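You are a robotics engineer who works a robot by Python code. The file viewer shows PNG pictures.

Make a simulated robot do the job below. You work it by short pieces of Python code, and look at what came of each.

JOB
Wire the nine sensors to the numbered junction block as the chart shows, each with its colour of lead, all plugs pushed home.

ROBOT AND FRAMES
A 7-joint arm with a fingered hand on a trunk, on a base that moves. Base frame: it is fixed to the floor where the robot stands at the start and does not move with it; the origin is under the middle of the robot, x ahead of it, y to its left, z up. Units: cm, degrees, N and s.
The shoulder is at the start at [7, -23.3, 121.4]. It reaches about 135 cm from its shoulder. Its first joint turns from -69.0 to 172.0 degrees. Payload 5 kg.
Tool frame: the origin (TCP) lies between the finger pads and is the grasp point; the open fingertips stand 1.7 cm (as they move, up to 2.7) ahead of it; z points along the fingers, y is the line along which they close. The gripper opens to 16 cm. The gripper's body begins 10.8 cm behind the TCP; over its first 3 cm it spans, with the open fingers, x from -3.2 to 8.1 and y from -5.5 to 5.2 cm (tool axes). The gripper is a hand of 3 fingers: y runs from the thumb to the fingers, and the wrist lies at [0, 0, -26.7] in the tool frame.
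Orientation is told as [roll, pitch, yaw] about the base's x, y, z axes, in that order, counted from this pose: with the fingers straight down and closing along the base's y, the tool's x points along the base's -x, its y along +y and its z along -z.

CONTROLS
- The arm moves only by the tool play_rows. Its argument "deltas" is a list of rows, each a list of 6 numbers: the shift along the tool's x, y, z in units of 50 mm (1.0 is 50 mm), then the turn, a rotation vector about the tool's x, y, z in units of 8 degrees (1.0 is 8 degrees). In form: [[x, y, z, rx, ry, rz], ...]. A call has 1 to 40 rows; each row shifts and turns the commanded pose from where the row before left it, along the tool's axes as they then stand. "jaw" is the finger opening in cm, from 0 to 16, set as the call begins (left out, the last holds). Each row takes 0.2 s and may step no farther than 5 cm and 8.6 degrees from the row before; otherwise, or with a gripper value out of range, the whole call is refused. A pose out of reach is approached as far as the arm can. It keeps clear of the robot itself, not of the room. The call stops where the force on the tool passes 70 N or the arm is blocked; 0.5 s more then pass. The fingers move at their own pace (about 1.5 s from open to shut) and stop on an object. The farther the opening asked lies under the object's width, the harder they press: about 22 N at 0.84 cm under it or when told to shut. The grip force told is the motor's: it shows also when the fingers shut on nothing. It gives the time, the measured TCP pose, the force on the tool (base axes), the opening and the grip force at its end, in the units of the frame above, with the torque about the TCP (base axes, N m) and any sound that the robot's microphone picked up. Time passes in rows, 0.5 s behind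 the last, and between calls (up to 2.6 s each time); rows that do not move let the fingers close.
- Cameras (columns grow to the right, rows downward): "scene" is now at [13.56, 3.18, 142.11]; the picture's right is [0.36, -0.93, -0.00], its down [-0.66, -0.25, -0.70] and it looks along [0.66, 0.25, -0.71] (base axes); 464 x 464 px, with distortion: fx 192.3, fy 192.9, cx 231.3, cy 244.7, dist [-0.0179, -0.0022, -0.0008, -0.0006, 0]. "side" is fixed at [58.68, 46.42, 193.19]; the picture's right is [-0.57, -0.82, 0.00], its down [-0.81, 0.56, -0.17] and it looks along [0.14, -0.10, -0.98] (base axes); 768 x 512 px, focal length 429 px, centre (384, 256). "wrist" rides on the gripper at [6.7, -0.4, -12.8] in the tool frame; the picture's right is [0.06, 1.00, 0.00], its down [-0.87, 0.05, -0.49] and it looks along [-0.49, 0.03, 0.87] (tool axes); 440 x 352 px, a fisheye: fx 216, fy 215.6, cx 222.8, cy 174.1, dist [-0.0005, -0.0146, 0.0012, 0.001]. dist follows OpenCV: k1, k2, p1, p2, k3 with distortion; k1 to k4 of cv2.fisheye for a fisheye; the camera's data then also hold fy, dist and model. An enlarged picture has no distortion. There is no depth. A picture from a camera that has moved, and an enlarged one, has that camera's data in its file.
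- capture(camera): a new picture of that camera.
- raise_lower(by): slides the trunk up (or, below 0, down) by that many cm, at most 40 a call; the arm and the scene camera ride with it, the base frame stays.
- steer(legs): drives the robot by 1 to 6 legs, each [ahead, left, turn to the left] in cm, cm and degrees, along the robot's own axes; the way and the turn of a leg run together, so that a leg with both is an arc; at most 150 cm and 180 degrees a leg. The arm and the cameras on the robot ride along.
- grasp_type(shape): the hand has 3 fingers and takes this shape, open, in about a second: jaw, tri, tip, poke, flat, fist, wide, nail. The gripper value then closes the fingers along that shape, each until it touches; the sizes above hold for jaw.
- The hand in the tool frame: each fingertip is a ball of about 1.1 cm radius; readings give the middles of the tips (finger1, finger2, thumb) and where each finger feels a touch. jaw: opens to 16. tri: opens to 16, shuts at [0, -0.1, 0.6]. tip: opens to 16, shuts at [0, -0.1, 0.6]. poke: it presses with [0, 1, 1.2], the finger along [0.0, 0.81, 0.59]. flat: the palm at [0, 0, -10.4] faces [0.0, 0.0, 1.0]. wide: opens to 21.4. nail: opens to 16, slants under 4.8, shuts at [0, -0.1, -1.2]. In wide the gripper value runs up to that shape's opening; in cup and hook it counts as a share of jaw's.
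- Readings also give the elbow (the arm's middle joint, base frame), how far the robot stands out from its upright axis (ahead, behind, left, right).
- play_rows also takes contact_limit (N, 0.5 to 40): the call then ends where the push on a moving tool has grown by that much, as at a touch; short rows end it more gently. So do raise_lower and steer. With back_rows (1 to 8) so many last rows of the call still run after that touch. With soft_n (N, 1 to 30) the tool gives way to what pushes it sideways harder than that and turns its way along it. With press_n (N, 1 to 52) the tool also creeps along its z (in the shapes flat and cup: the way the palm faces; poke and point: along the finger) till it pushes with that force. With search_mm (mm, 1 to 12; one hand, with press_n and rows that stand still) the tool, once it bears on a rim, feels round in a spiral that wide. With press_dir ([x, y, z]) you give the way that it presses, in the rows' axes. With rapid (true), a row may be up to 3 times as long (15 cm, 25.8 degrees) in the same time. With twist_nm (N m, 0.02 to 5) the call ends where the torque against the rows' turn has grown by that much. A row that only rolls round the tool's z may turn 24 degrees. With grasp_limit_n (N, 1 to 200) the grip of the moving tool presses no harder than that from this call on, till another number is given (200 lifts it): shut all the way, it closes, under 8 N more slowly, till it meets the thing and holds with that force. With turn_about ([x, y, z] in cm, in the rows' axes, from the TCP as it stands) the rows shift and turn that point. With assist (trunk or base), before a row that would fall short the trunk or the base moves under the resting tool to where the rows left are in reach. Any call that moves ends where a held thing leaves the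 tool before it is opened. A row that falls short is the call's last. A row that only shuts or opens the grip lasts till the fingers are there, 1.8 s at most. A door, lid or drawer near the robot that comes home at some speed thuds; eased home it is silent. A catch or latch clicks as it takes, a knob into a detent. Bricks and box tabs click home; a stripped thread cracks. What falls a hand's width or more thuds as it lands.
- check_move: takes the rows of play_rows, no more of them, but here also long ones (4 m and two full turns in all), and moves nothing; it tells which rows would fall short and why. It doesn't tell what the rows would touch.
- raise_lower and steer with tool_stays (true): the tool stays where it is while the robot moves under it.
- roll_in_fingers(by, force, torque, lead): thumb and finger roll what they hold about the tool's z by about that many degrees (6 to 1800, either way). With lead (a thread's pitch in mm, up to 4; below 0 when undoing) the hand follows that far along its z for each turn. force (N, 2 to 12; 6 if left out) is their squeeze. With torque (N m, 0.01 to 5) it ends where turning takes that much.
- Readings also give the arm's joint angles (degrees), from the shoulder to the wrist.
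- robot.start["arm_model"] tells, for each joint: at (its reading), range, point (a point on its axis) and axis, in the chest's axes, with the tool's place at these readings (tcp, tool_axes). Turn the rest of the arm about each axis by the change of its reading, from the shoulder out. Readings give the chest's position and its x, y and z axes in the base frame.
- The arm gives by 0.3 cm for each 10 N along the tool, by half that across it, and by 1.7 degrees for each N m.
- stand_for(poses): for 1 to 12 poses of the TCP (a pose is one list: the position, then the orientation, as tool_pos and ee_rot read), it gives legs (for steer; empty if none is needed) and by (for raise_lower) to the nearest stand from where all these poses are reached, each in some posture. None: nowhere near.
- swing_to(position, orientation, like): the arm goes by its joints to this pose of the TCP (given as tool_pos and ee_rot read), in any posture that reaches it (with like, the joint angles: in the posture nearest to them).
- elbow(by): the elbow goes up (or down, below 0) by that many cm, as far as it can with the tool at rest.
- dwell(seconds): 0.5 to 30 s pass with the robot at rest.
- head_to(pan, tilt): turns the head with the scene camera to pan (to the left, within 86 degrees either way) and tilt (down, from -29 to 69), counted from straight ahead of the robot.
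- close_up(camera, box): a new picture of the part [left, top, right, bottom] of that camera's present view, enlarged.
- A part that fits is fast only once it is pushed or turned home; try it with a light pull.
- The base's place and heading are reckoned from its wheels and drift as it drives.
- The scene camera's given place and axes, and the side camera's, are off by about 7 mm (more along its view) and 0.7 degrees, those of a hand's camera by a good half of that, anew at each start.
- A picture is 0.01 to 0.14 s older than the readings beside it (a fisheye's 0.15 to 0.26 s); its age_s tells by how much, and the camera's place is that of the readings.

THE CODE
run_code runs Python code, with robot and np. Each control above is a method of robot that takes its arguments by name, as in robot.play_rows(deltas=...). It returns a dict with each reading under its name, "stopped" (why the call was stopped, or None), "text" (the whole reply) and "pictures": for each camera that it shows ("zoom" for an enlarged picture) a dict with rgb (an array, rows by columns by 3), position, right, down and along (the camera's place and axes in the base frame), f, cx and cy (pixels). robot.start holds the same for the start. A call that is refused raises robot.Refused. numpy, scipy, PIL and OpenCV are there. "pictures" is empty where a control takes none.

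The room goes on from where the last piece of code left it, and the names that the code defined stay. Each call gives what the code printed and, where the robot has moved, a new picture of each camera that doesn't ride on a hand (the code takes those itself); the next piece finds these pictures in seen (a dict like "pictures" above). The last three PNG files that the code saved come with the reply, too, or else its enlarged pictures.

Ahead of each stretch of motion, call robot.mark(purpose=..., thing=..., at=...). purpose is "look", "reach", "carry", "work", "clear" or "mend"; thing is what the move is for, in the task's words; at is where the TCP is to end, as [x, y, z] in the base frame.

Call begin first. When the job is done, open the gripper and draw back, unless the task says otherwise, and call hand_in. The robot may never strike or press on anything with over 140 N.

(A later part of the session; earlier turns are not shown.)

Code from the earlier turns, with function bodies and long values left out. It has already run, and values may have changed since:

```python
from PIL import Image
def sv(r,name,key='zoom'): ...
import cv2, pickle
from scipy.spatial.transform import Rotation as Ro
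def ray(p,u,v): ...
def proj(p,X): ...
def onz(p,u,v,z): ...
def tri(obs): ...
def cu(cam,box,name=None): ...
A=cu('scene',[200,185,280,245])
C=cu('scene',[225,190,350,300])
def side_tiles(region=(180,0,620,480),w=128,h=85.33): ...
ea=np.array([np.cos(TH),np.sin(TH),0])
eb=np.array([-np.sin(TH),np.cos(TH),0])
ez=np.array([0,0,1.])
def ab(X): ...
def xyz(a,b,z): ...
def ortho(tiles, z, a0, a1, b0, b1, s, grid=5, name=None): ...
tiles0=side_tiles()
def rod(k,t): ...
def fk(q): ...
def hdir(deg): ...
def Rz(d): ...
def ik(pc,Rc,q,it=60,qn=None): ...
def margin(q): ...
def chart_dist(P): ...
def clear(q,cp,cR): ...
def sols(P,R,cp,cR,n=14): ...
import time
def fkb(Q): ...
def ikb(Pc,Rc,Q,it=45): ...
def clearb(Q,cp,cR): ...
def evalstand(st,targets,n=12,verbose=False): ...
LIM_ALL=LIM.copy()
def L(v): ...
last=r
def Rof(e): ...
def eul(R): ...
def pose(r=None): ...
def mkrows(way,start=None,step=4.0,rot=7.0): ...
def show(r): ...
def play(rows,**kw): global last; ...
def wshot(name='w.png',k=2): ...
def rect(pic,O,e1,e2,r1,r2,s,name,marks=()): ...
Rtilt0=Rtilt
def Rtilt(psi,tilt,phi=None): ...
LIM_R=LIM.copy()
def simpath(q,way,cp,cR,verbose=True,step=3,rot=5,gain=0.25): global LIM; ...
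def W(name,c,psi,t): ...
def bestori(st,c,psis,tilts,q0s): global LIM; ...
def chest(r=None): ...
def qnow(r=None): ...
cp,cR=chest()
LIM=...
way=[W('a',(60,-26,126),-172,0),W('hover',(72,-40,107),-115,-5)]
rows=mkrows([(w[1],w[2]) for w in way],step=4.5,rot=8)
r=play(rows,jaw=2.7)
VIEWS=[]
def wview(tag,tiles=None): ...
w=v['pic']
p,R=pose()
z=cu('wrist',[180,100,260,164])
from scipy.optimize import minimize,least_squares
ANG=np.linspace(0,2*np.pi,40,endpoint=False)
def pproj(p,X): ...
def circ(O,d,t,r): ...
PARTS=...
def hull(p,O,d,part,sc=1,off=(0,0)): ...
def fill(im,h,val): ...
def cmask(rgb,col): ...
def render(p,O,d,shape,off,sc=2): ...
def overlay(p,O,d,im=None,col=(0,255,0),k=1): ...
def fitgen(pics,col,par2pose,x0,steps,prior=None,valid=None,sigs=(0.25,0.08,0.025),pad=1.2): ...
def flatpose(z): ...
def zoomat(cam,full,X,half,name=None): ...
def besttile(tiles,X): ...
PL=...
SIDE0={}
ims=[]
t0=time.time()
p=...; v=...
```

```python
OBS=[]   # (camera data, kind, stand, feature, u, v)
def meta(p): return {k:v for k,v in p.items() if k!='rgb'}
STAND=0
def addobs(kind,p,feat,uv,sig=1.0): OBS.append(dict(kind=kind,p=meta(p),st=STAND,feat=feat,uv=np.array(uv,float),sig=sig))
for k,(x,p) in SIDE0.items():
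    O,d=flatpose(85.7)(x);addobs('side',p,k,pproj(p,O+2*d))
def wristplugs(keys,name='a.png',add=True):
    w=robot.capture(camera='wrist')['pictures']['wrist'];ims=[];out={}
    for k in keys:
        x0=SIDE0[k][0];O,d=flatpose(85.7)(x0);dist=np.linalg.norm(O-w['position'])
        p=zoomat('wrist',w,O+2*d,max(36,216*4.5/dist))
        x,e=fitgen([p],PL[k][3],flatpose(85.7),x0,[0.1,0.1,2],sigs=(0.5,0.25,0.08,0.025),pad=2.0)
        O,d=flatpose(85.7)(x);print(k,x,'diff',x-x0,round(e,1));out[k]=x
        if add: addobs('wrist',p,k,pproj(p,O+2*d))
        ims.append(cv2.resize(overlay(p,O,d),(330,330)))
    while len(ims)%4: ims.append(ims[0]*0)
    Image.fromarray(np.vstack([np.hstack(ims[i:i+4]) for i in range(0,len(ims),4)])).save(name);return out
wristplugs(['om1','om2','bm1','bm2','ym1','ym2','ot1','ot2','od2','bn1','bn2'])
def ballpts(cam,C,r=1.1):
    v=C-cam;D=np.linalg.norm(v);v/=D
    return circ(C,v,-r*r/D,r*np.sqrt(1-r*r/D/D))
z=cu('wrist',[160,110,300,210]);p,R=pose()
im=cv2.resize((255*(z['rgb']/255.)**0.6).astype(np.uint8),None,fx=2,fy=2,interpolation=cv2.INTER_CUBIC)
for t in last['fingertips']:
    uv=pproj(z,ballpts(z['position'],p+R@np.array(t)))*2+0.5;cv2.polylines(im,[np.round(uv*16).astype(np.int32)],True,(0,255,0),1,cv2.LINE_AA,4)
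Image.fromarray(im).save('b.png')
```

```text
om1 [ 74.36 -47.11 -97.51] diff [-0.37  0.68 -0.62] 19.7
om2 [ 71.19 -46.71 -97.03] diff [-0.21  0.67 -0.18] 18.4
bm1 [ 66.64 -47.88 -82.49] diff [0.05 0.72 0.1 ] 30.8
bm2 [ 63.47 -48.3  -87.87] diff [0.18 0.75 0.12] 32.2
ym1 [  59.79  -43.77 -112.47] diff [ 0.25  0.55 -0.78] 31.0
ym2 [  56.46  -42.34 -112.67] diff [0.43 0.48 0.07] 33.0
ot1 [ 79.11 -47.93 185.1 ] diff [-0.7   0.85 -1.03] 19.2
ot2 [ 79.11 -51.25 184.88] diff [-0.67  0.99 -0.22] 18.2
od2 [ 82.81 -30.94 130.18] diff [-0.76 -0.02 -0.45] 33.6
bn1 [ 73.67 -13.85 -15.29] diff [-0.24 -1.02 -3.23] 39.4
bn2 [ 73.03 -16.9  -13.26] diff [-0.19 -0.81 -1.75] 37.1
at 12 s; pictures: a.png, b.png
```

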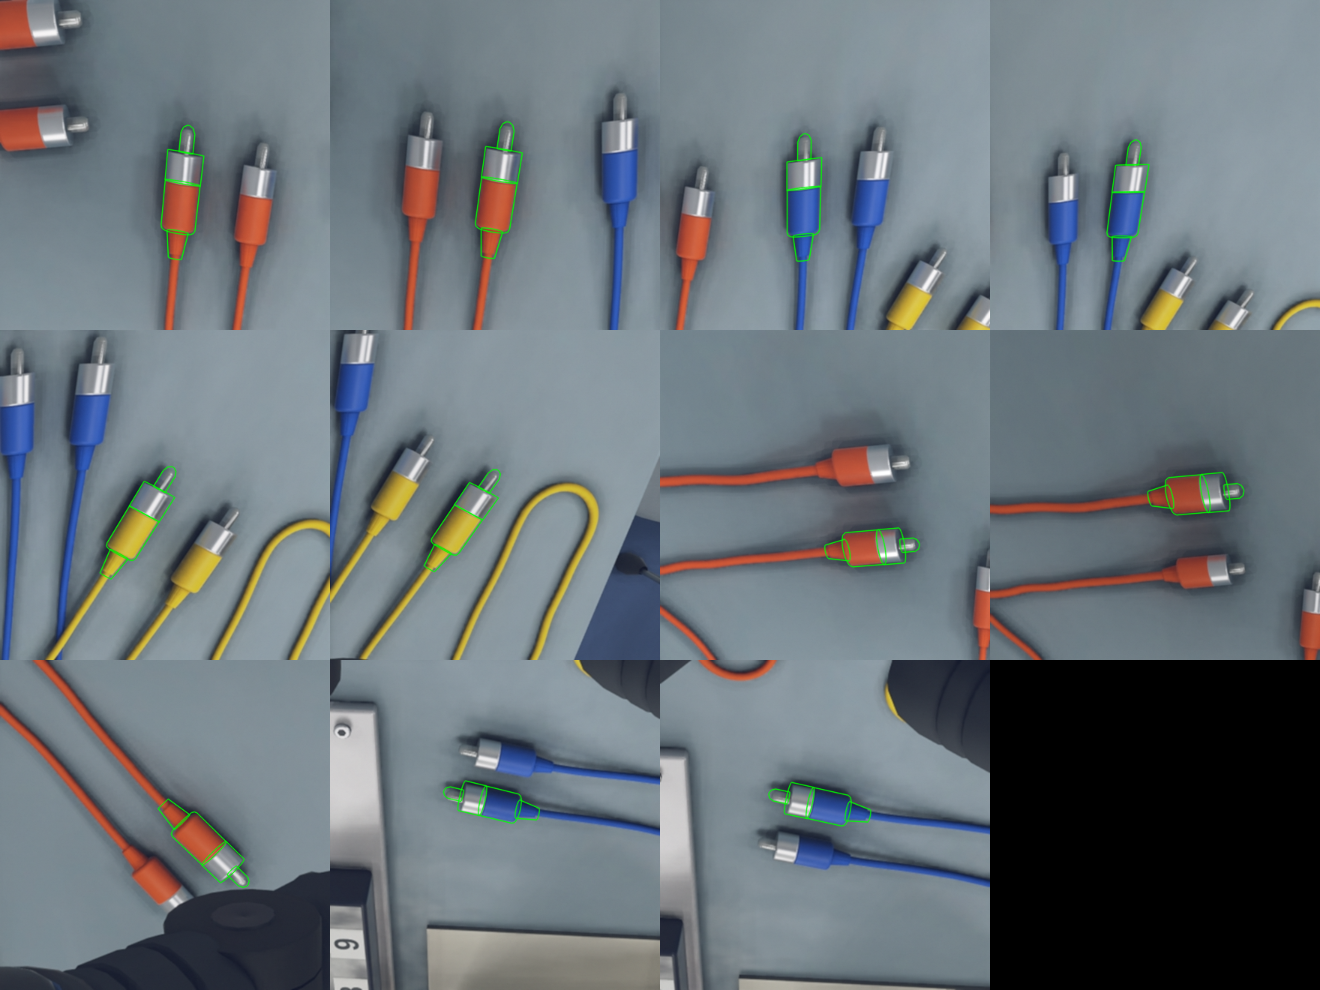

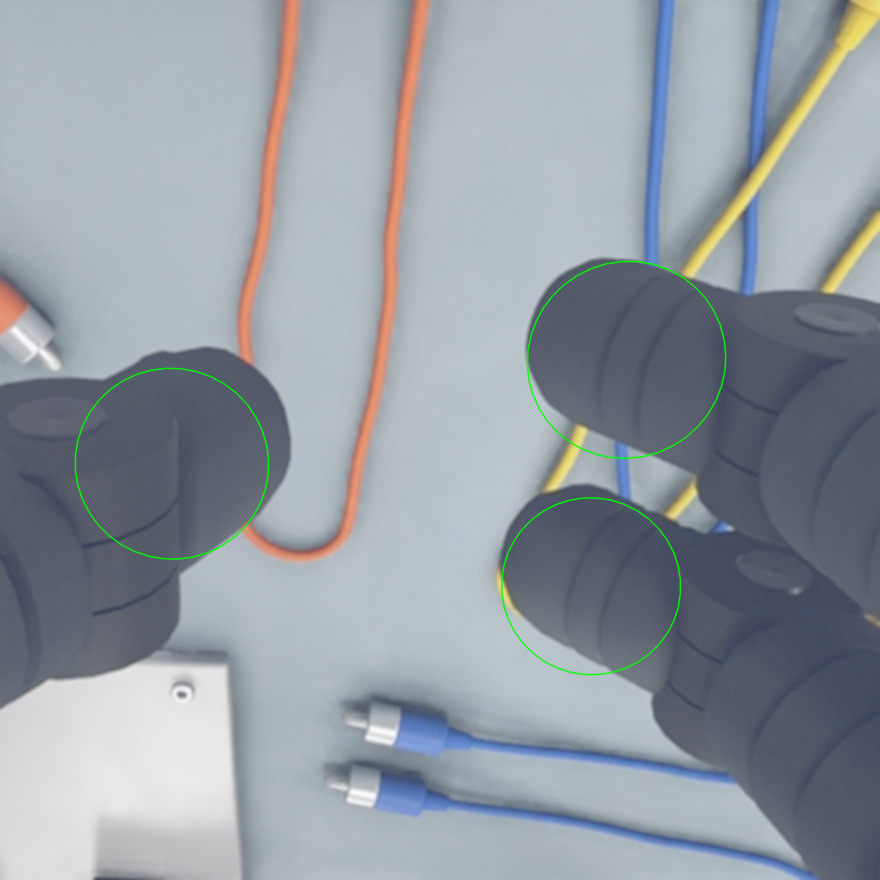

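```python
SENS=['GATE','LIFT','CLAMP','READER','QUEUE','NEST','DOOR','FEEDER','AIR']
def bilin(g,uv): return cv2.remap(g,uv[...,0].astype(np.float32),uv[...,1].astype(np.float32),cv2.INTER_LINEAR)
def topview(p,Cn,half=1.6,s=50):
    t=(np.arange(int(2*half*s))+.5)/s-half;B_,A_=np.meshgrid(-t,-t)
    return bilin(p['rgb'],pproj(p,Cn+A_[...,None]*ea+B_[...,None]*eb))
ims=[];SOCK0={}
for i,k in enumerate(SENS+['P%d'%j for j in range(1,10)]):
    Cn=xyz(91.1,41.9-6.95*i,91) if i<9 else xyz(83,32.2-4.45*(i-9),88.3)
    p=besttile(tiles0,Cn);g=topview(p,Cn,2.0,50).mean(2).astype(np.float32)
    yy,xx=np.mgrid[-60:61,-60:61]/50.;rr=np.hypot(xx,yy)
    if i<9: T=np.clip((rr-0.33)/0.04,-1,1)*(rr<0.6);T=T-T[rr<0.6].mean()*(rr<0.6)
    else: T=np.exp(-((rr-0.85)/0.06)**2);T=(T-T[(rr>0.6)&(rr<1.1)].mean())*((rr>0.6)&(rr<1.1))
    sc_=cv2.matchTemplate(g,T.astype(np.float32),cv2.TM_CCORR);sc_=cv2.resize(sc_,None,fx=5,fy=5,interpolation=cv2.INTER_CUBIC);y,x=np.unravel_index(sc_.argmax(),sc_.shape)
    x=(x+.5)/5-.5+60;y=(y+.5)/5-.5+60
    X=Cn+ea*(2-(y+.5)/50)+eb*(2-(x+.5)/50);SOCK0[k]=X;addobs('side',p,k,pproj(p,X));print(k,ab(X))
    ims.append(topview(p,X,1.6,60))
Image.fromarray(np.vstack([np.hstack(ims[i:i+6]) for i in (0,6,12)])).save('a.png')
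def sceneplugs(pics,keys,z=85.7):
    for k in keys:
        x0=SIDE0[k][0];O,d=flatpose(z)(x0);p=besttile(pics,O)
        x,e=fitgen([p],PL[k][3],flatpose(z),x0,[0.1,0.1,2],sigs=(0.5,0.25,0.1),pad=2.0);O,d=flatpose(z)(x);print(k,x-x0,round(e,1))
        addobs('scene',p,k,pproj(p,O+2*d),1.0)
sceneplugs([C],['bn1','bn2','om1','om2','ot1','ot2','od1','od2','yf1','yf2','bm1','ym2'])
addobs('scene',A,'AIR',(240,169),1.5);addobs('scene',A,'FEEDER',(155,172),1.5);addobs('scene',A,'P9',(123,262),1.5)
Z1=cu('scene',[235,255,313,333]);sceneplugs([Z1],['bn1','bn2','om1','om2','yf1','yf2','bm1','ym2'])
```

```text
GATE [91.06 42.02 91.  ]
LIFT [91.08 35.1  91.  ]
CLAMP [91.1  28.18 91.  ]
READER [91.12 21.25 91.  ]
QUEUE [91.14 14.32 91.  ]
NEST [91.16  7.38 91.  ]
DOOR [91.19  0.44 91.  ]
FEEDER [91.21 -6.51 91.  ]
AIR [ 91.23 -13.46  91.  ]
P1 [82.87 32.13 88.3 ]
P2 [82.88 27.67 88.3 ]
P3 [82.89 23.22 88.3 ]
P4 [82.9  18.75 88.3 ]
P5 [82.92 14.29 88.3 ]
P6 [82.93  9.83 88.3 ]
P7 [82.94  5.36 88.3 ]
P8 [82.96  0.9  88.3 ]
P9 [82.96 -3.57 88.3 ]
bn1 [-0.3   0.61  0.18] 15.2
bn2 [-0.32  0.64  1.7 ] 14.2
om1 [-0.09  0.46  0.51] 1.0
om2 [-0.09  0.47  1.1 ] 1.2
ot1 [-0.09  0.37  2.2 ] 2.0
ot2 [-0.08  0.31  3.66] 2.2
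od1 [ 0.06  0.63 -2.75] 1.9
od2 [ 0.03  0.62 -2.73] 1.9
yf1 [-0.19  0.48 -3.18] 2.3
yf2 [-0.32  0.51 -0.94] 1.0
bm1 [-0.17  0.54  0.94] 17.4
ym2 [-0.18  0.43  2.02] 0.6
bn1 [-0.13  0.64  0.35] 11.3
bn2 [-0.15  0.59 -0.31] 9.9
om1 [0.03 0.51 0.22] 0.3
om2 [0.01 0.5  0.5 ] 0.5
yf1 [-0.11  0.53 -1.95] 1.5
yf2 [-0.18  0.52 -0.97] 1.7
bm1 [-0.04  0.54  0.79] 10.1
ym2 [-0.11  0.48  0.71] 0.6
at 12 s; pictures: a.png
```

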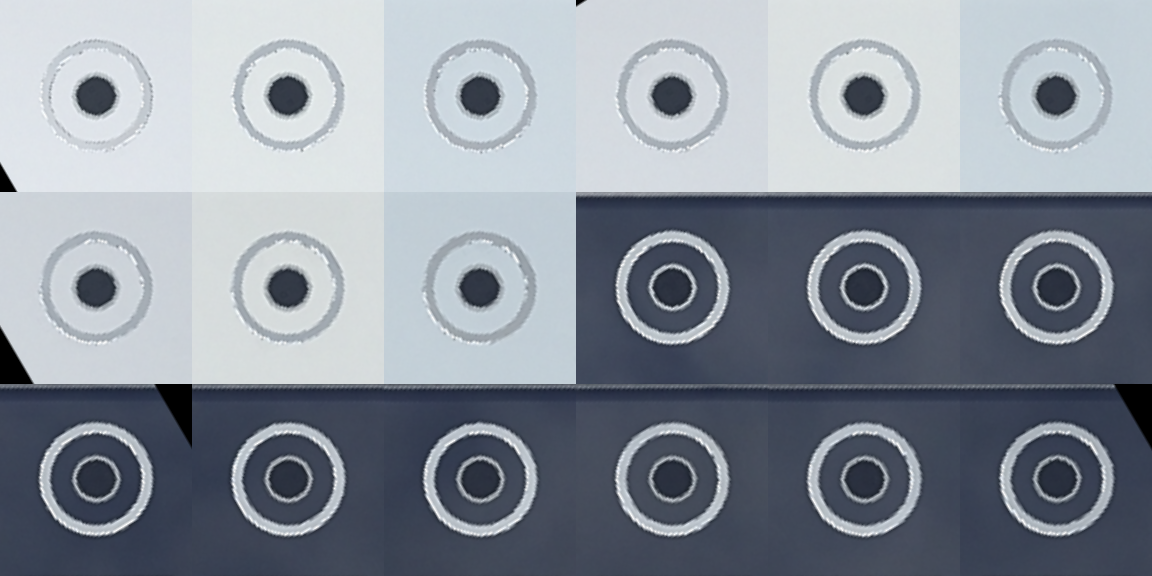

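```python
def corr(p,c,T=None,nz=None):
    M=np.stack([p['right'],p['down'],p['along']],1).astype(float);U,_,Vt=np.linalg.svd(M);M=U@Vt
    c=np.array(c)+(0 if nz is None else nz)
    pos=np.array(p['position'],float)+M@c[:3];M=M@Ro.from_rotvec(np.radians(c[3:])).as_matrix()
    if T is not None:
        Rr=Rz(T[2]);piv=xyz(80,10,0);pos=Rr@(pos-piv)+piv+np.array([T[0],T[1],0]);M=Rr@M
    q=dict(p);q.update(position=pos,right=M[:,0],down=M[:,1],along=M[:,2]);return q
CAL=dict(side=np.zeros(6),wrist=np.zeros(6),scene=np.zeros(6),z=np.array([85.,90.3,87.5]),row=np.array([91.3,14.3,0.17,7.0,4.5,-8.3,0.]),T={0:np.zeros(3)},feat={})
for k,(x,p) in SIDE0.items(): CAL['feat'][k]=ab(xyz(x[0],x[1],0)-2*hdir(x[2]))[:2]
def sockpos(k,C_=None):
    C_=C_ or CAL;a0,b0,an,ps,pp,da,db=C_['row'];u=hdir(90+an);v=hdir(an)
    if k in SENS: return xyz(a0,b0,C_['z'][1])+u*ps*(4-SENS.index(k))
    return xyz(a0,b0,C_['z'][2])+v*da+u*(db+pp*(5-int(k[1])))
ISSOCK=set(SENS+['P%d'%j for j in range(1,10)])
EXTRA=[]
def BA(verbose=True):
    fk_=sorted({o['feat'] for o in OBS if o['feat'] not in ISSOCK});sts=sorted({o['st'] for o in OBS if o['st']>0 and o['kind']!='side'})
    vk=lambda o:(o['kind'],)+tuple(np.round(o['p']['position'],2))
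    views=sorted({vk(o) for o in OBS if o['kind']!='side'})
    def unpack(x):
        C_=dict(side=x[:6],wrist=x[6:12],scene=x[12:18],z=x[18:21],row=x[21:28],T={0:np.zeros(3)},feat={});i=28
        for s in sts:C_['T'][s]=x[i:i+3];i+=3
        for k in fk_:C_['feat'][k]=x[i:i+2];i+=2
        C_['nz']={v:x[i+6*j:i+6*j+6] for j,v in enumerate(views)};return C_
    x0=np.concatenate([CAL['side'],CAL['wrist'],CAL['scene'],CAL['z'],CAL['row']]+[CAL['T'].get(s,np.zeros(3)) for s in sts]+[CAL['feat'][k] for k in fk_]+[CAL.get('nz',{}).get(v,np.zeros(6)) for v in views])
    groups={}
    for o in OBS: groups.setdefault((vk(o),o['st'] if o['kind']!='side' else 0),[]).append(o)
    G_=[(k,os_,np.array([[(o['uv'][0]-o['p']['cx'])/o['p']['f'],(o['uv'][1]-o['p']['cy'])/o['p'].get('fy',o['p']['f'])] for o in os_]),np.array([o['p']['f']/o['sig'] for o in os_])) for k,os_ in groups.items()]
    def res(x,detail=False):
        C_=unpack(x);out=[]
        FP={k:(sockpos(k,C_)) for k in ISSOCK};FP.update({k:xyz(*C_['feat'][k],C_['z'][0]) for k in fk_})
        for (v,st),os_,xy,wt in G_:
            q=corr(os_[0]['p'],C_[v[0]],C_['T'][st] if v[0]!='side' else None,C_['nz'].get(v))
            X=np.array([FP[o['feat']] for o in os_])-q['position'];c=X@q['along']
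            e=(np.stack([X@q['right']/c,X@q['down']/c],1)-xy)*wt[:,None];out.append(e.ravel())
            if detail: print('  ',v[0],st,len(os_),'rms %.2f max %.2f'%(np.sqrt((e**2).mean()),np.abs(e).max()),C_['nz'].get(v))
        out+=[C_['side']/[.6,.6,1.2,.6,.6,.6],C_['scene']/[.6,.6,1.2,.6,.6,.6],C_['wrist']/[.3,.3,.5,.35,.35,.35]]
        out+=[C_['T'][s]/[4,4,3] for s in sts]+[n/[.06,.06,.06,.06,.06,.06] for n in C_['nz'].values()]+[np.atleast_1d(f(C_)) for f in EXTRA]
        return np.concatenate(out)
    s=least_squares(res,x0,loss='soft_l1',f_scale=2.0,x_scale=1.0);CAL.update({k:v for k,v in unpack(s.x).items() if k not in('feat','T')});CAL['feat'].update(unpack(s.x)['feat']);CAL['T'].update(unpack(s.x)['T'])
    sd=np.sqrt(np.diag(np.linalg.pinv(s.jac.T@s.jac)))
    if verbose:
        res(s.x,True)
        for k,sl in [('side',slice(0,6)),('wrist',slice(6,12)),('scene',slice(12,18)),('z',slice(18,21)),('row',slice(21,28))]: print(k,CAL[k].round(3).tolist(),'+-',sd[sl])
        print('T',{k:v.round(2).tolist() for k,v in CAL['T'].items()})
t0=time.time();BA();print(time.time()-t0)
```

```text
side 0 36 rms 0.13 max 0.59 None
   wrist 0 11 rms 0.18 max 0.40 [-0.    0.   -0.01 -0.   -0.   -0.  ]
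   scene 0 15 rms 0.25 max 0.56 [-0.01  0.    0.    0.   -0.01  0.  ]
   scene 0 8 rms 0.18 max 0.29 [ 0.01  0.    0.   -0.    0.02  0.  ]
side [-0.042, 0.226, 0.419, -0.29, -0.185, 0.037] +- [0.43 0.42 0.66 0.16 0.19 0.25]
wrist [-0.05, 0.01, -0.539, -0.067, -0.174, -0.161] +- [0.28 0.28 0.44 0.16 0.25 0.26]
scene [-0.14, 0.439, 0.998, -0.193, 0.06, 0.123] +- [0.41 0.43 0.55 0.18 0.22 0.21]
z [84.441, 89.65, 87.089] +- [0.45 0.46 0.48]
row [91.291, 15.067, 0.114, 6.995, 4.494, -8.311, 0.012] +- [0.38 0.43 0.25 0.05 0.03 0.06 0.02]
T {0: [0.0, 0.0, 0.0]}
2.6051554679870605
at 12 s; pictures: none, as the robot has not moved
```

```python
EXTRA.append(lambda C_:[(C_['row'][3]-7.0)/0.005,(C_['row'][4]-4.5)/0.005])
def legto(a,b,hd):
    x,y,h=last['robot x, y, heading'];d=xyz(a,b,0)-np.array([x,y,0]);ph=(hd+25-h+180)%360-180
    v=Rz(-h-ph/2)@d/np.sinc(ph/360);return [float(v[0]),float(v[1]),float(ph)]
leg=legto(3,35,55);print(leg)
last=robot.steer(legs=[leg],tool_stays=True);show(last);print(last['robot x, y, heading'],last['chest position'])
STAND=1
last=robot.head_to(pan=-68,tilt=48)
wshot('a.png');
```

```text
[13.059020440715583, 35.96445564783763, 80.10000000000002]
t 17.2 stopped: None
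  tool_pos [81.85, -7.08, 107.12] | ee_rot [-2.0, -4.8, 112.4] | ft_force [0.7, -0.2, 0.3] | torque [-0.01, 0.01, 0.03] | opening 2.63 | grip_force 0.1 | fingertips [[1.53, 2.43, 0.74], [-1.47, 2.46, 0.75], [0.03, -2.65, 0.47]] | joint angles [125.8, 81.6, -140.4, 111.8, -70.0, 1.2, -52.8] | elbow [57.25, -42.92, 155.3]
  * cut short leg 1
[1.11, 14.71, 31.8] [1.9, 14.2, 151.4]
at 19 s; pictures: scene, side, a.png
```

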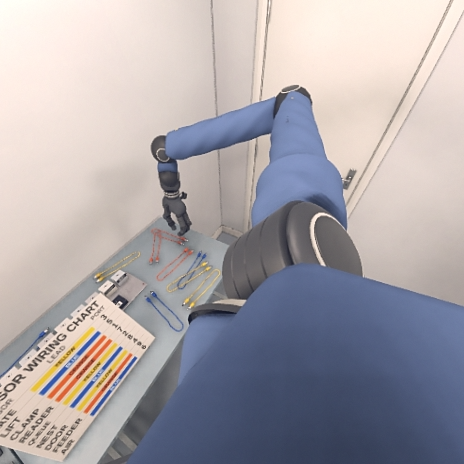

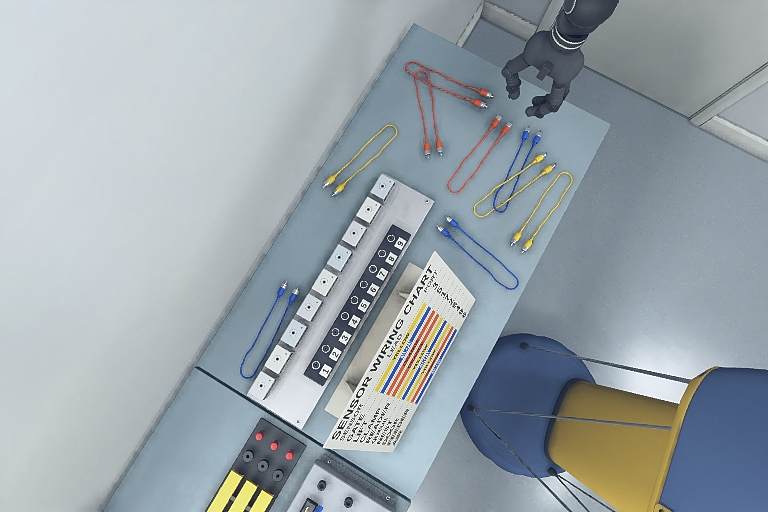

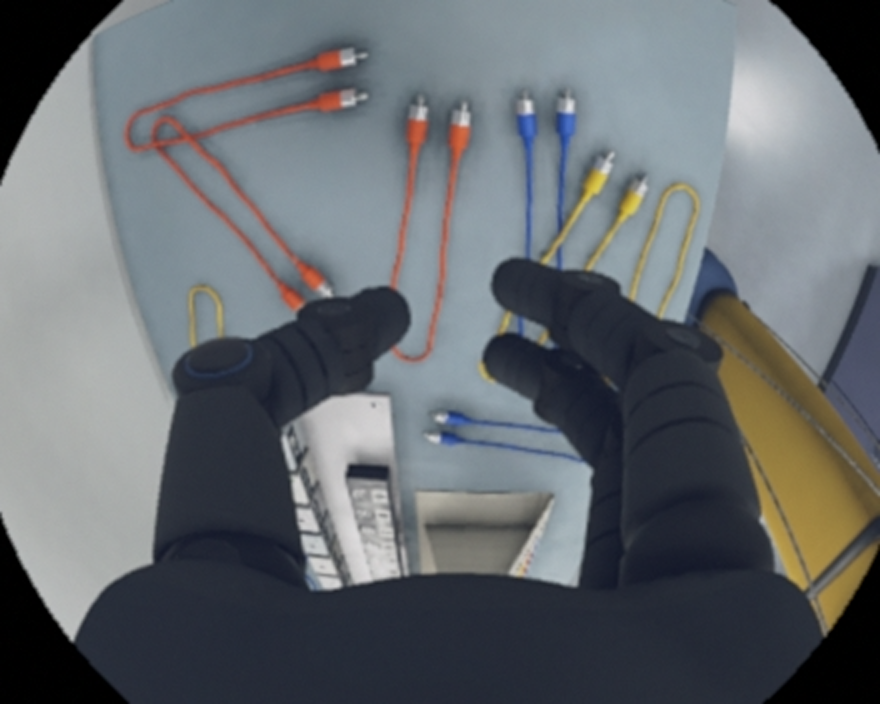

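```python
print(last['text'])
def swivel(q,cp,cR,n=14,dq=0.18):
    global LIM
    LIM=LIM_ALL;p0,R0_,_,_=fk(q);out=[]
    for sg in (-1,1):
        qq=q.copy();prev=None
        for i in range(n):
            pp,RR,pts,axs=fk(qq);J=np.vstack([np.cross(axs,pp-pts).T/30,axs.T]);nv=np.linalg.svd(J)[2][-1]
            nv=nv*(sg*np.sign(nv[0]) if prev is None else np.sign(nv@prev));prev=nv
            qq,ok=ik(p0,R0_,np.clip(qq+dq*nv,LIM[:,0],LIM[:,1]))
            if not ok or margin(qq)<0.5:break
            out.append((sg*(i+1),qq.copy()))
    for i,qq in sorted(out+[(0,q)],key=lambda t:t[0]): print(i,np.degrees(qq).round(0),'elbow',ab(cR@fk(qq)[2][3]+cp).round(0),'m %.0f'%margin(qq),'chart %.1f wall %.1f'%clear(qq,cp,cR))
    LIM=LIM_R
swivel(qnow(),*chest(),n=16,dq=0.25)
```

```text
time: 19.2
tool_pos: [81.85, -7.04, 107.12]
ee_rot: [-2.0, -4.8, 112.4]
ft_force: [0.3, 0.1, -0.6]
torque: [-0.01, 0.02, -0.01]
opening: 2.63
grip_force: 0.0
shape: tip
fingertips: [[1.53, 2.43, 0.74], [-1.47, 2.46, 0.75], [0.03, -2.65, 0.47]]
joint angles: [125.7, 81.6, -140.4, 111.8, -69.9, 1.2, -52.7]
elbow: [57.01, -42.98, 155.2]
trunk travel left (down, up): [-90.4, 3.6]
robot x, y, heading: [1.11, 14.7, 31.8]
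stands out: [65.0, 28.0, 28.0, 88.2]
chest position: [1.91, 14.24, 151.4]
chest axes: [[0.851, 0.5251, -0.0026], [-0.5251, 0.851, 0.0063], [0.0055, -0.004, 1.0]]
head pan, tilt: [-67.9, 47.9]
-8 [ 50.  83. -56. 111. -82.  -4. -55.] elbow [ 32. -64. 146.] m 2 chart 36.4 wall 36.2
-7 [ 59.  84. -66. 111. -80.  -3. -55.] elbow [ 32. -64. 147.] m 4 chart 36.4 wall 36.3
-6 [ 69.  84. -77. 111. -79.  -3. -55.] elbow [ 33. -64. 148.] m 5 chart 36.4 wall 36.3
-5 [ 79.  84. -87. 111. -78.  -2. -54.] elbow [ 33. -64. 149.] m 6 chart 36.4 wall 36.4
-4 [ 88.  84. -98. 111. -77.  -1. -54.] elbow [ 33. -64. 150.] m 7 chart 36.4 wall 36.4
-3 [  98.   84. -109.  111.  -75.   -1.  -54.] elbow [ 33. -64. 151.] m 9 chart 36.4 wall 36.5
-2 [ 107.   84. -119.  111.  -74.   -0.  -54.] elbow [ 33. -64. 152.] m 10 chart 36.4 wall 36.5
-1 [ 117.   83. -130.  112.  -72.    0.  -53.] elbow [ 33. -64. 153.] m 12 chart 36.4 wall 36.6
0 [ 126.   82. -140.  112.  -70.    1.  -53.] elbow [ 34. -64. 155.] m 7 chart 36.4 wall 36.6
at 19 s; pictures: none, as the robot has not moved
```

```python
last=robot.elbow(by=-6);show(last)
if last['joint angles'][0]<95:
    leg=legto(3,35,55);print(leg)
    last=robot.steer(legs=[leg],tool_stays=True);show(last);print(last['robot x, y, heading'],last['chest position'])
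wshot('a.png');
```

```text
t 22.4 stopped: None
  tool_pos [81.86, -7.08, 107.13] | ee_rot [-2.0, -4.8, 112.4] | ft_force [0.0, -0.1, -0.2] | torque [0.03, -0.02, -0.02] | opening 2.63 | grip_force 0.0 | fingertips [[1.53, 2.43, 0.74], [-1.47, 2.46, 0.75], [0.03, -2.65, 0.47]] | joint angles [107.8, 83.5, -119.6, 111.5, -73.8, -0.3, -53.6] | elbow [56.5, -43.36, 152.28]
at 22 s; pictures: scene, side, a.png
```

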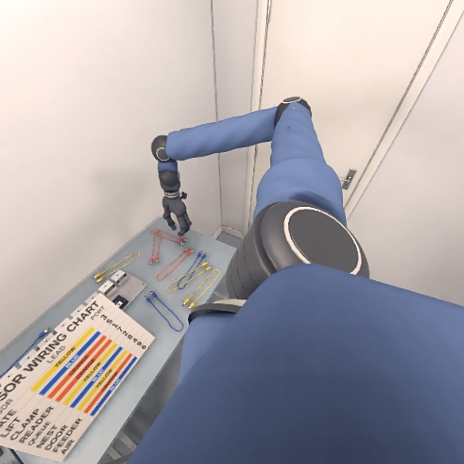

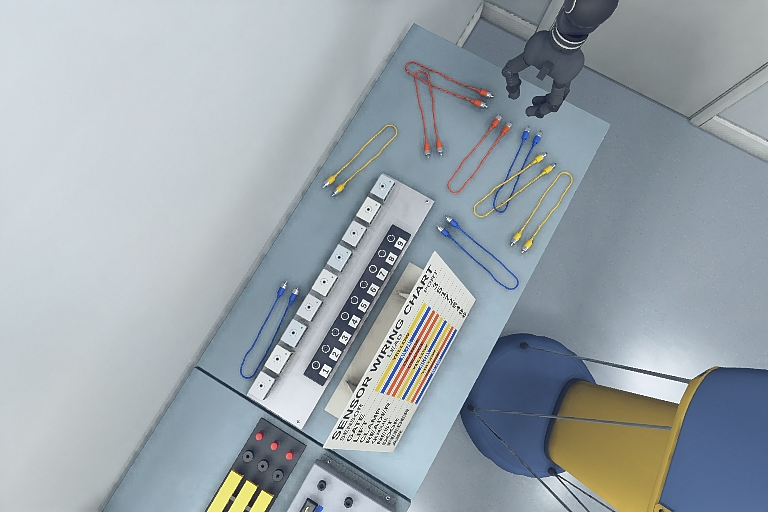

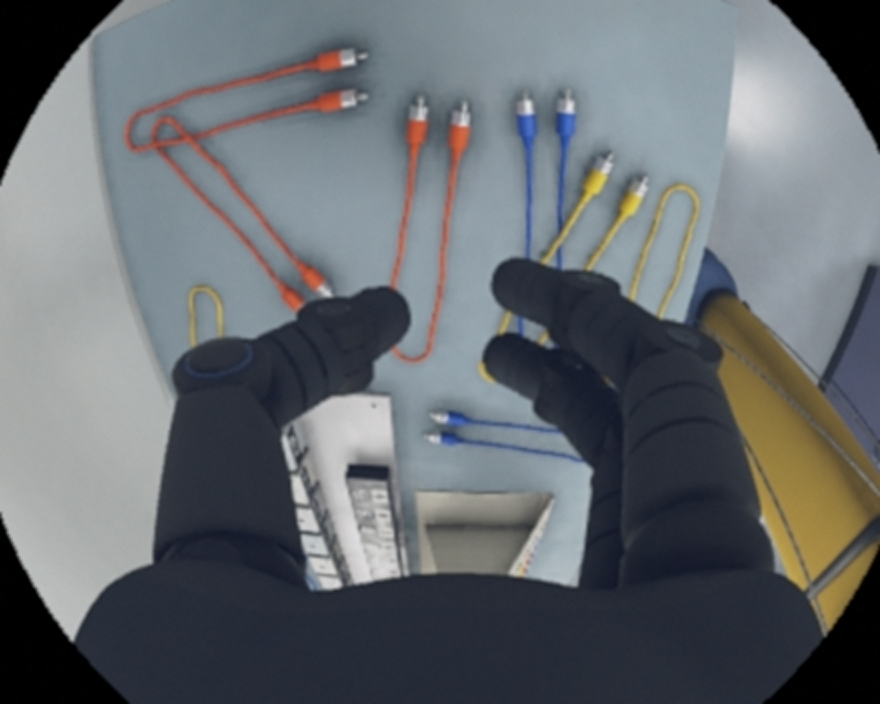

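```python
leg=legto(3,35,55);print(leg)
last=robot.steer(legs=[leg],tool_stays=True);show(last);print(last['robot x, y, heading'],last['chest position'])
wshot('a.png');
```

```text
[7.986777609966597, 21.806763605245912, 48.19999999999999]
t 29.5 stopped: None
  tool_pos [81.23, -8.93, 107.16] | ee_rot [-1.9, -4.6, 111.4] | ft_force [0.1, 0.6, 0.4] | torque [0.05, -0.01, 0.01] | opening 2.63 | grip_force 0.1 | fingertips [[1.53, 2.43, 0.74], [-1.47, 2.46, 0.75], [0.03, -2.65, 0.47]] | joint angles [92.3, 145.5, -98.2, 76.8, -81.5, 4.3, -101.2] | elbow [38.05, -14.66, 149.19]
[-11.64, 33.02, 78.9] [-10.87, 32.63, 151.47]
at 30 s; pictures: scene, side, a.png
```

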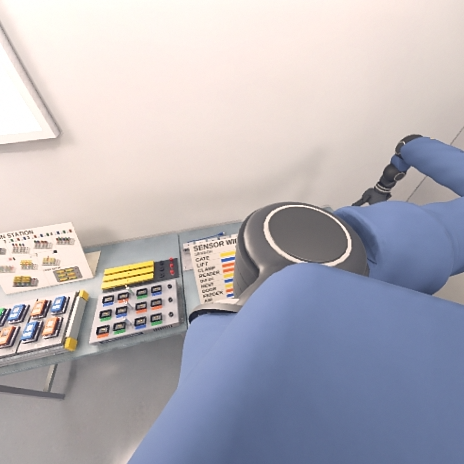

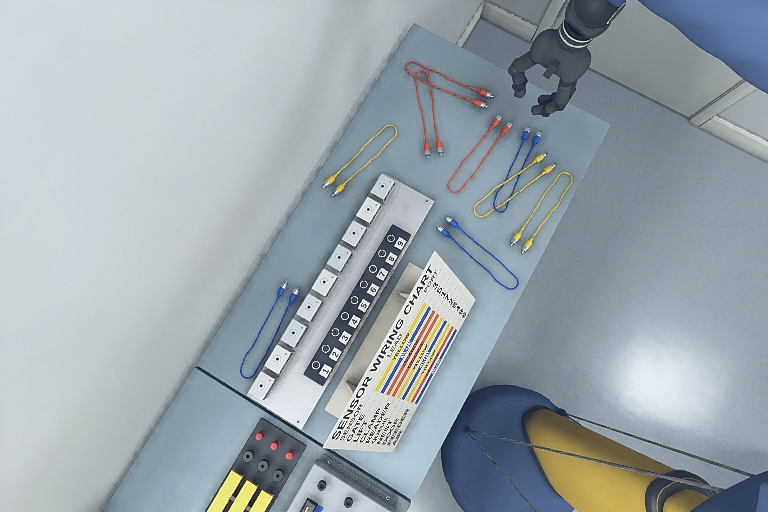

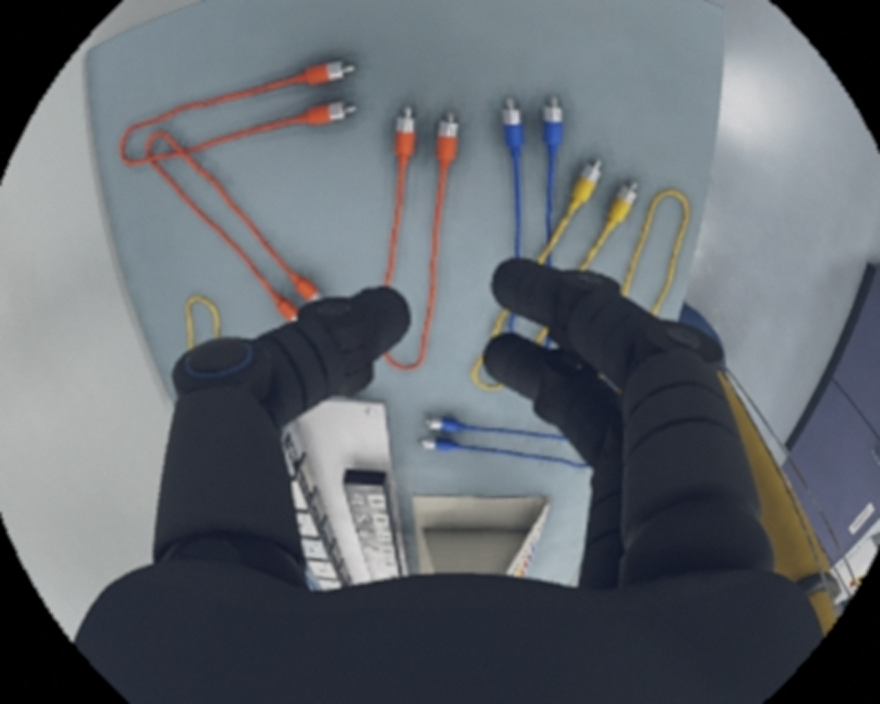

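```python
def cal(p,kind='wrist'): return corr(p,CAL[kind],None if kind=='side' else CAL['T'].get(STAND,np.zeros(3)))
PIV=xyz(80,10,0)
def r2w(P,R=None):
    T=CAL['T'].get(STAND,np.zeros(3));Rr=Rz(T[2]);P=Rr@(np.array(P,float)-PIV)+PIV+np.array([T[0],T[1],0]);return P if R is None else (P,Rr@R)
def w2r(P,R=None):
    T=CAL['T'].get(STAND,np.zeros(3));Rr=Rz(-T[2]);P=Rr@(np.array(P,float)-PIV-np.array([T[0],T[1],0]))+PIV;return P if R is None else (P,Rr@R)
PSI={k:v[0][2] for k,v in SIDE0.items()}
def plugx(k):
    c=xyz(*CAL['feat'][k],0)+2*hdir(PSI[k]);return np.r_[ab(c)[:2],PSI[k]]
def wristplugs(keys,name='a.png',add=True,sigs=(0.5,0.25,0.08,0.025),shift=(0,0,0)):
    w=cal(robot.capture(camera='wrist')['pictures']['wrist']);ims=[];out={};z=CAL['z'][0]
    for k in keys:
        x0=plugx(k);O,d=flatpose(z)(x0+shift);dist=np.linalg.norm(O-w['position'])
        p0=zoomat('wrist',w,O+1.5*d,max(36,216*4.0/dist));p=cal(p0)
        x,e=fitgen([p],PL[k][3],flatpose(z),x0+shift,[0.1,0.1,2],sigs=sigs,pad=2.0)
        O,d=flatpose(z)(x);print(k,x,'diff',x-x0,round(e,1));out[k]=x
        if add: addobs('wrist',p0,k,pproj(p,O+2*d))
        ims.append(cv2.resize(overlay(p,O,d),(330,330)))
    while len(ims)%4 and len(ims)>4: ims.append(ims[0]*0)
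    Image.fromarray(np.vstack([np.hstack(ims[i:i+4]) for i in range(0,len(ims),4)])).save(name);return out
BA(False)
w=cal(robot.capture(camera='wrist')['pictures']['wrist'])
print('om1 seen',ab(onz(w,406/2,143/2,CAL['z'][0])),CAL['feat']['om1'])
sh=np.r_[ab(onz(w,406/2,143/2,CAL['z'][0]))[:2]-CAL['feat']['om1'],0]
wristplugs(['om1','om2','bm1','bm2','ym1','ym2','ot1','ot2','od2','bn1','bn2'],shift=sh)
BA()
```

```text
om1 seen [ 74.18 -46.22  84.42] [ 74.98 -45.26]
om1 [ 74.03 -48.3  -97.22] diff [-0.7  -1.06 -0.33] 3.3
om2 [ 70.68 -47.87 -97.2 ] diff [-0.7  -1.04 -0.36] 3.2
bm1 [ 65.85 -49.08 -82.51] diff [-0.71 -1.02  0.07] 8.0
bm2 [ 62.52 -49.52 -88.04] diff [-0.72 -1.01 -0.05] 7.8
ym1 [  58.66  -44.72 -113.4 ] diff [-0.8  -0.95 -1.71] 9.2
ym2 [  55.15  -43.19 -113.52] diff [-0.79 -0.92 -0.78] 11.5
ot1 [ 79.12 -49.25 184.76] diff [-0.71 -1.02 -1.37] 6.4
ot2 [ 79.1  -52.78 184.78] diff [-0.71 -1.08 -0.31] 1.1
od2 [ 83.07 -31.41 129.75] diff [-0.59 -1.03 -0.87] 11.1
bn1 [ 73.32 -13.11 -12.86] diff [-0.57 -0.94 -0.81] 20.7
bn2 [ 72.6  -16.42 -13.01] diff [-0.6  -0.97 -1.49] 15.2
   side 0 36 rms 0.15 max 0.56 None
   wrist 0 11 rms 0.18 max 0.39 [-0.    0.02 -0.04 -0.02 -0.   -0.  ]
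   scene 0 15 rms 0.25 max 0.53 [-0.01  0.    0.    0.   -0.02  0.  ]
   scene 0 8 rms 0.18 max 0.34 [ 0.01  0.   -0.   -0.    0.02  0.  ]
   wrist 1 11 rms 0.22 max 0.47 [ 0.   -0.02  0.04  0.02 -0.01 -0.  ]
side [-0.075, 0.21, 0.315, -0.302, -0.189, 0.027] +- [0.42 0.42 0.41 0.15 0.17 0.25]
wrist [-0.044, -0.0, -0.525, -0.036, -0.216, -0.202] +- [0.27 0.27 0.44 0.13 0.23 0.25]
scene [-0.152, 0.438, 0.946, -0.18, 0.055, 0.114] +- [0.39 0.4  0.46 0.17 0.22 0.21]
z [84.448, 89.668, 87.079] +- [0.41 0.42 0.43]
row [91.325, 15.109, 0.122, 7.0, 4.5, -8.316, 0.011] +- [0.35 0.34 0.25 0.   0.   0.03 0.02]
T {0: [0.0, 0.0, 0.0], 1: [-0.04, 1.2, 0.23]}
at 30 s; pictures: a.png
```

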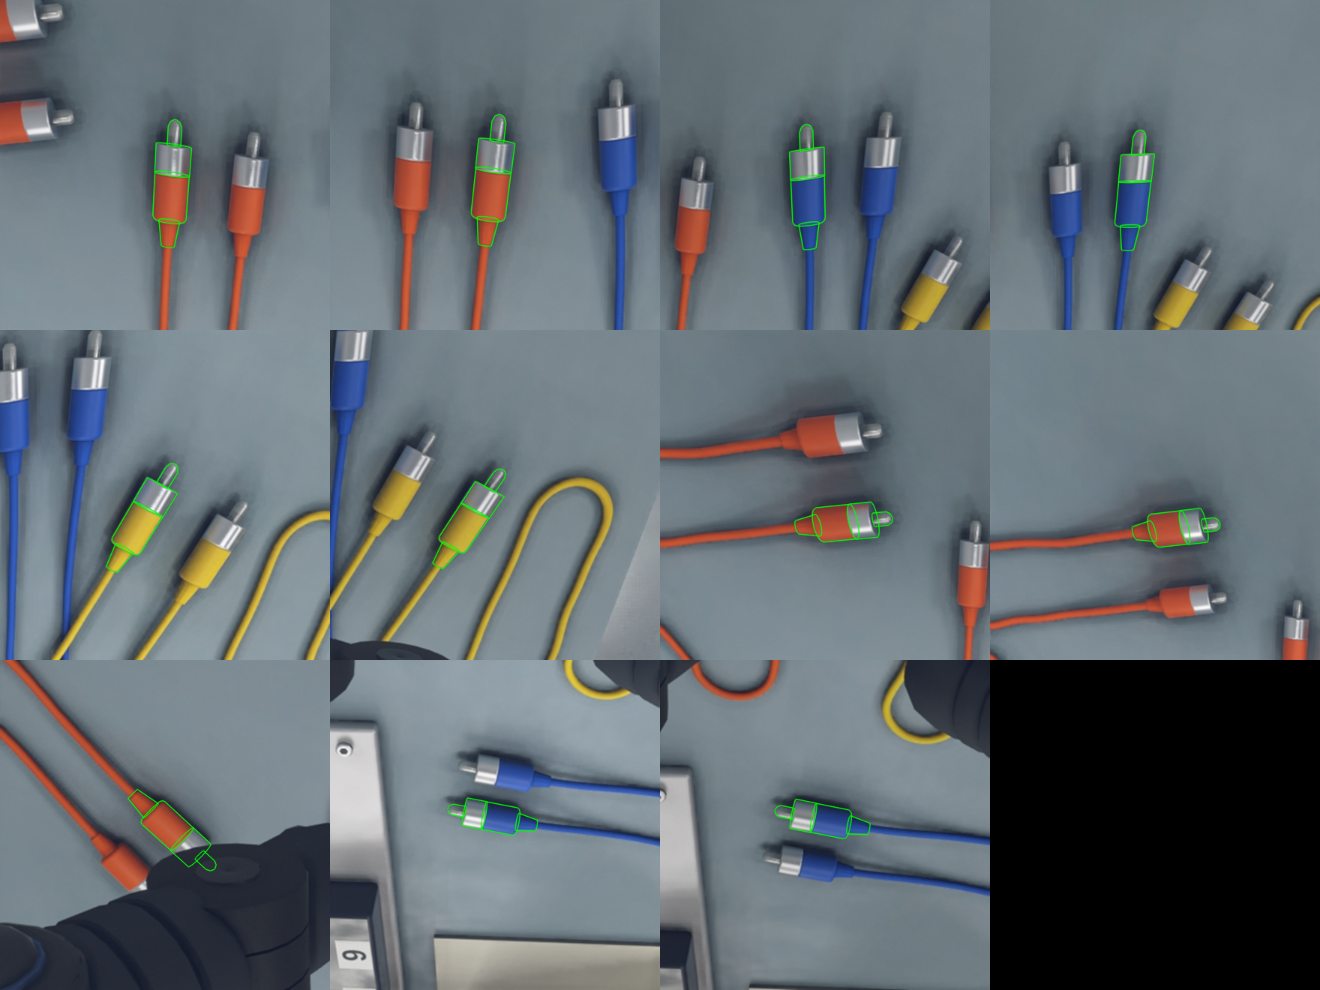

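```python
def vframe(m):
    m=np.array(m,float);m/=np.linalg.norm(m);z=np.array([0,0,1.]);z=z-(z@m)*m;z/=np.linalg.norm(z);return np.stack([np.cross(m,z),m,z],1)
VF=vframe([-1.48,3.25,0.17]);PC=np.array([-0.73,-0.1,0.53])
def Rp(psi,tilt): return Rtilt0(psi,tilt)@VF.T
def G(c,psi,tilt,step=None):
    # c: pinch centre in world (xyz); gives the TCP pose in the robot's reported frame
    R=Rp(psi,tilt);P,R=w2r(np.array(c)-R@PC,R)
    return (P,R) if step is None else (P,R,step)
def Gab(c,psi,tilt,step=None): return G(xyz(*c),psi,tilt,step)
def pinch(r=None):
    P,R=r2w(*pose(r));return P+R@PC,R@VF
def pstate(r=None):
    c,V=pinch(r);y=V[:,1];psi=np.degrees(np.arctan2(y@eb,y@ea))+90;p=hdir(psi)
    return 'pinch ab %s psi %.1f tilt %.1f roll %.1f'%(ab(c),(psi+180)%360-180,np.degrees(np.arctan2(V[:,2]@p,-V[2,2])),np.degrees(np.arcsin(y[2])))
def arm():
    cp,cR=chest();cp,cR=r2w(cp,cR);q=qnow();return 'elbow ab %s chart %.1f wall %.1f'%((ab(r2w(last['elbow'])).round(0),)+clear(q,cp,cR))
def chk(rows):
    t=robot.check_move(deltas=rows)['text'].split('\n');ok=t[0].startswith('every row')
    if not ok: print('CHECK:',t)
    return ok
def go(way,step=4.5,rot=8,extra=(),**kw):
    rows=mkrows(way,step=step,rot=rot)+list(extra)
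    if not chk(rows): raise RuntimeError('out of reach')
    r=play(rows,**kw);show(r);print('  ',pstate(),arm());return r
ZT=CAL['z'][0]-0.76
x=plugx('om1');d=hdir(x[2]);tgt=xyz(x[0],x[1],ZT+1.1)-2.45*d;print(ab(tgt))
way=[G(tgt-3.0*d+4.5*ez,x[2],60)]
cp,cR=chest();simpath(qnow(),[('pre',)+way[0]],cp,cR)
print(robot.check_move(deltas=mkrows(way,step=4.5,rot=8))['text'])
```

```text
[ 75.06 -44.81  84.79]
  pre      [  30.   93. -116.   81.  -58.  -17.  -51.] min margin 4 chart 9.2 wall 23.1 err 0.000
every row is in reach
fingertips at the last pose, as now bent (base frame): [[85.1, -9.1, 92.0], [83.5, -8.1, 89.6], [88.4, -6.2, 89.0]]
at 30 s; pictures: scene, side
```

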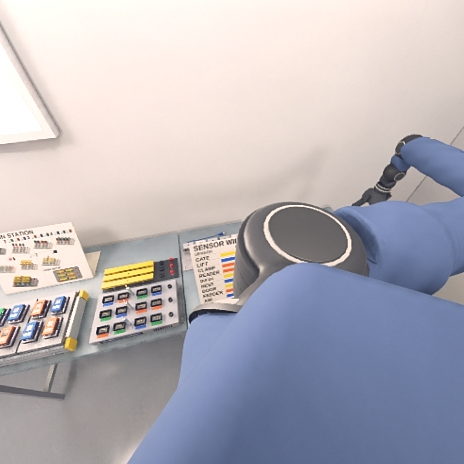

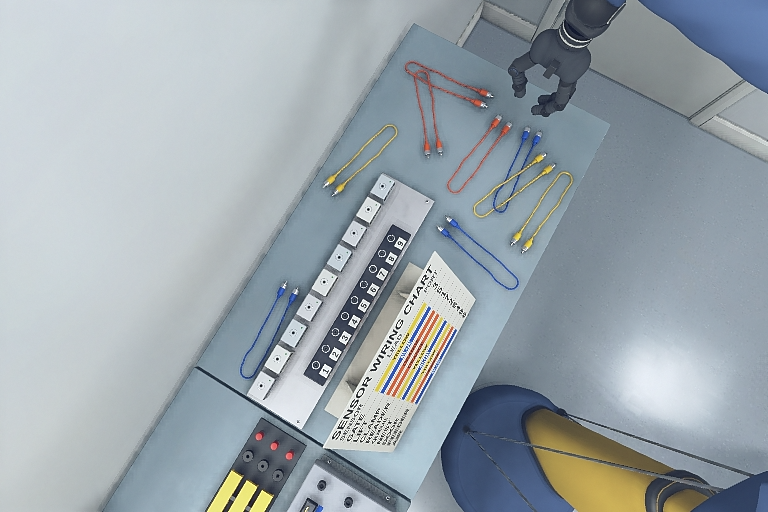

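```python
go(way,jaw=2.1)
wshot('b.png')
wristplugs(['om1'],name='a.png')
cu('side',[460,80,580,160],'c.png');
```

```text
t 32.3 stopped: None
  tool_pos [86.16, -7.04, 90.26] | ee_rot [37.3, 51.2, 149.2] | ft_force [-0.3, -0.6, 0.6] | torque [0.01, 0.01, 0.03] | opening 2.25 | grip_force 0.0 | fingertips [[1.53, 2.09, 0.61], [-1.49, 2.13, 0.58], [0.01, -2.28, 0.4]] | joint angles [110.5, 121.6, -146.0, 74.8, -84.5, -54.4, -75.5] | elbow [55.57, 1.8, 139.21]
  * joints allow a turn about the tool's z of [250.0, -90.0]
   pinch ab [ 75.56 -41.78  89.39] psi -96.8 tilt 60.1 roll -0.1 elbow ab [ 52. -21. 139.] chart 13.6 wall 21.1
om1 [  74.54  -47.66 -101.46] diff [-0.22 -0.41 -4.58] 115.0
at 32 s; pictures: scene, side, b.png, a.png, c.png
```

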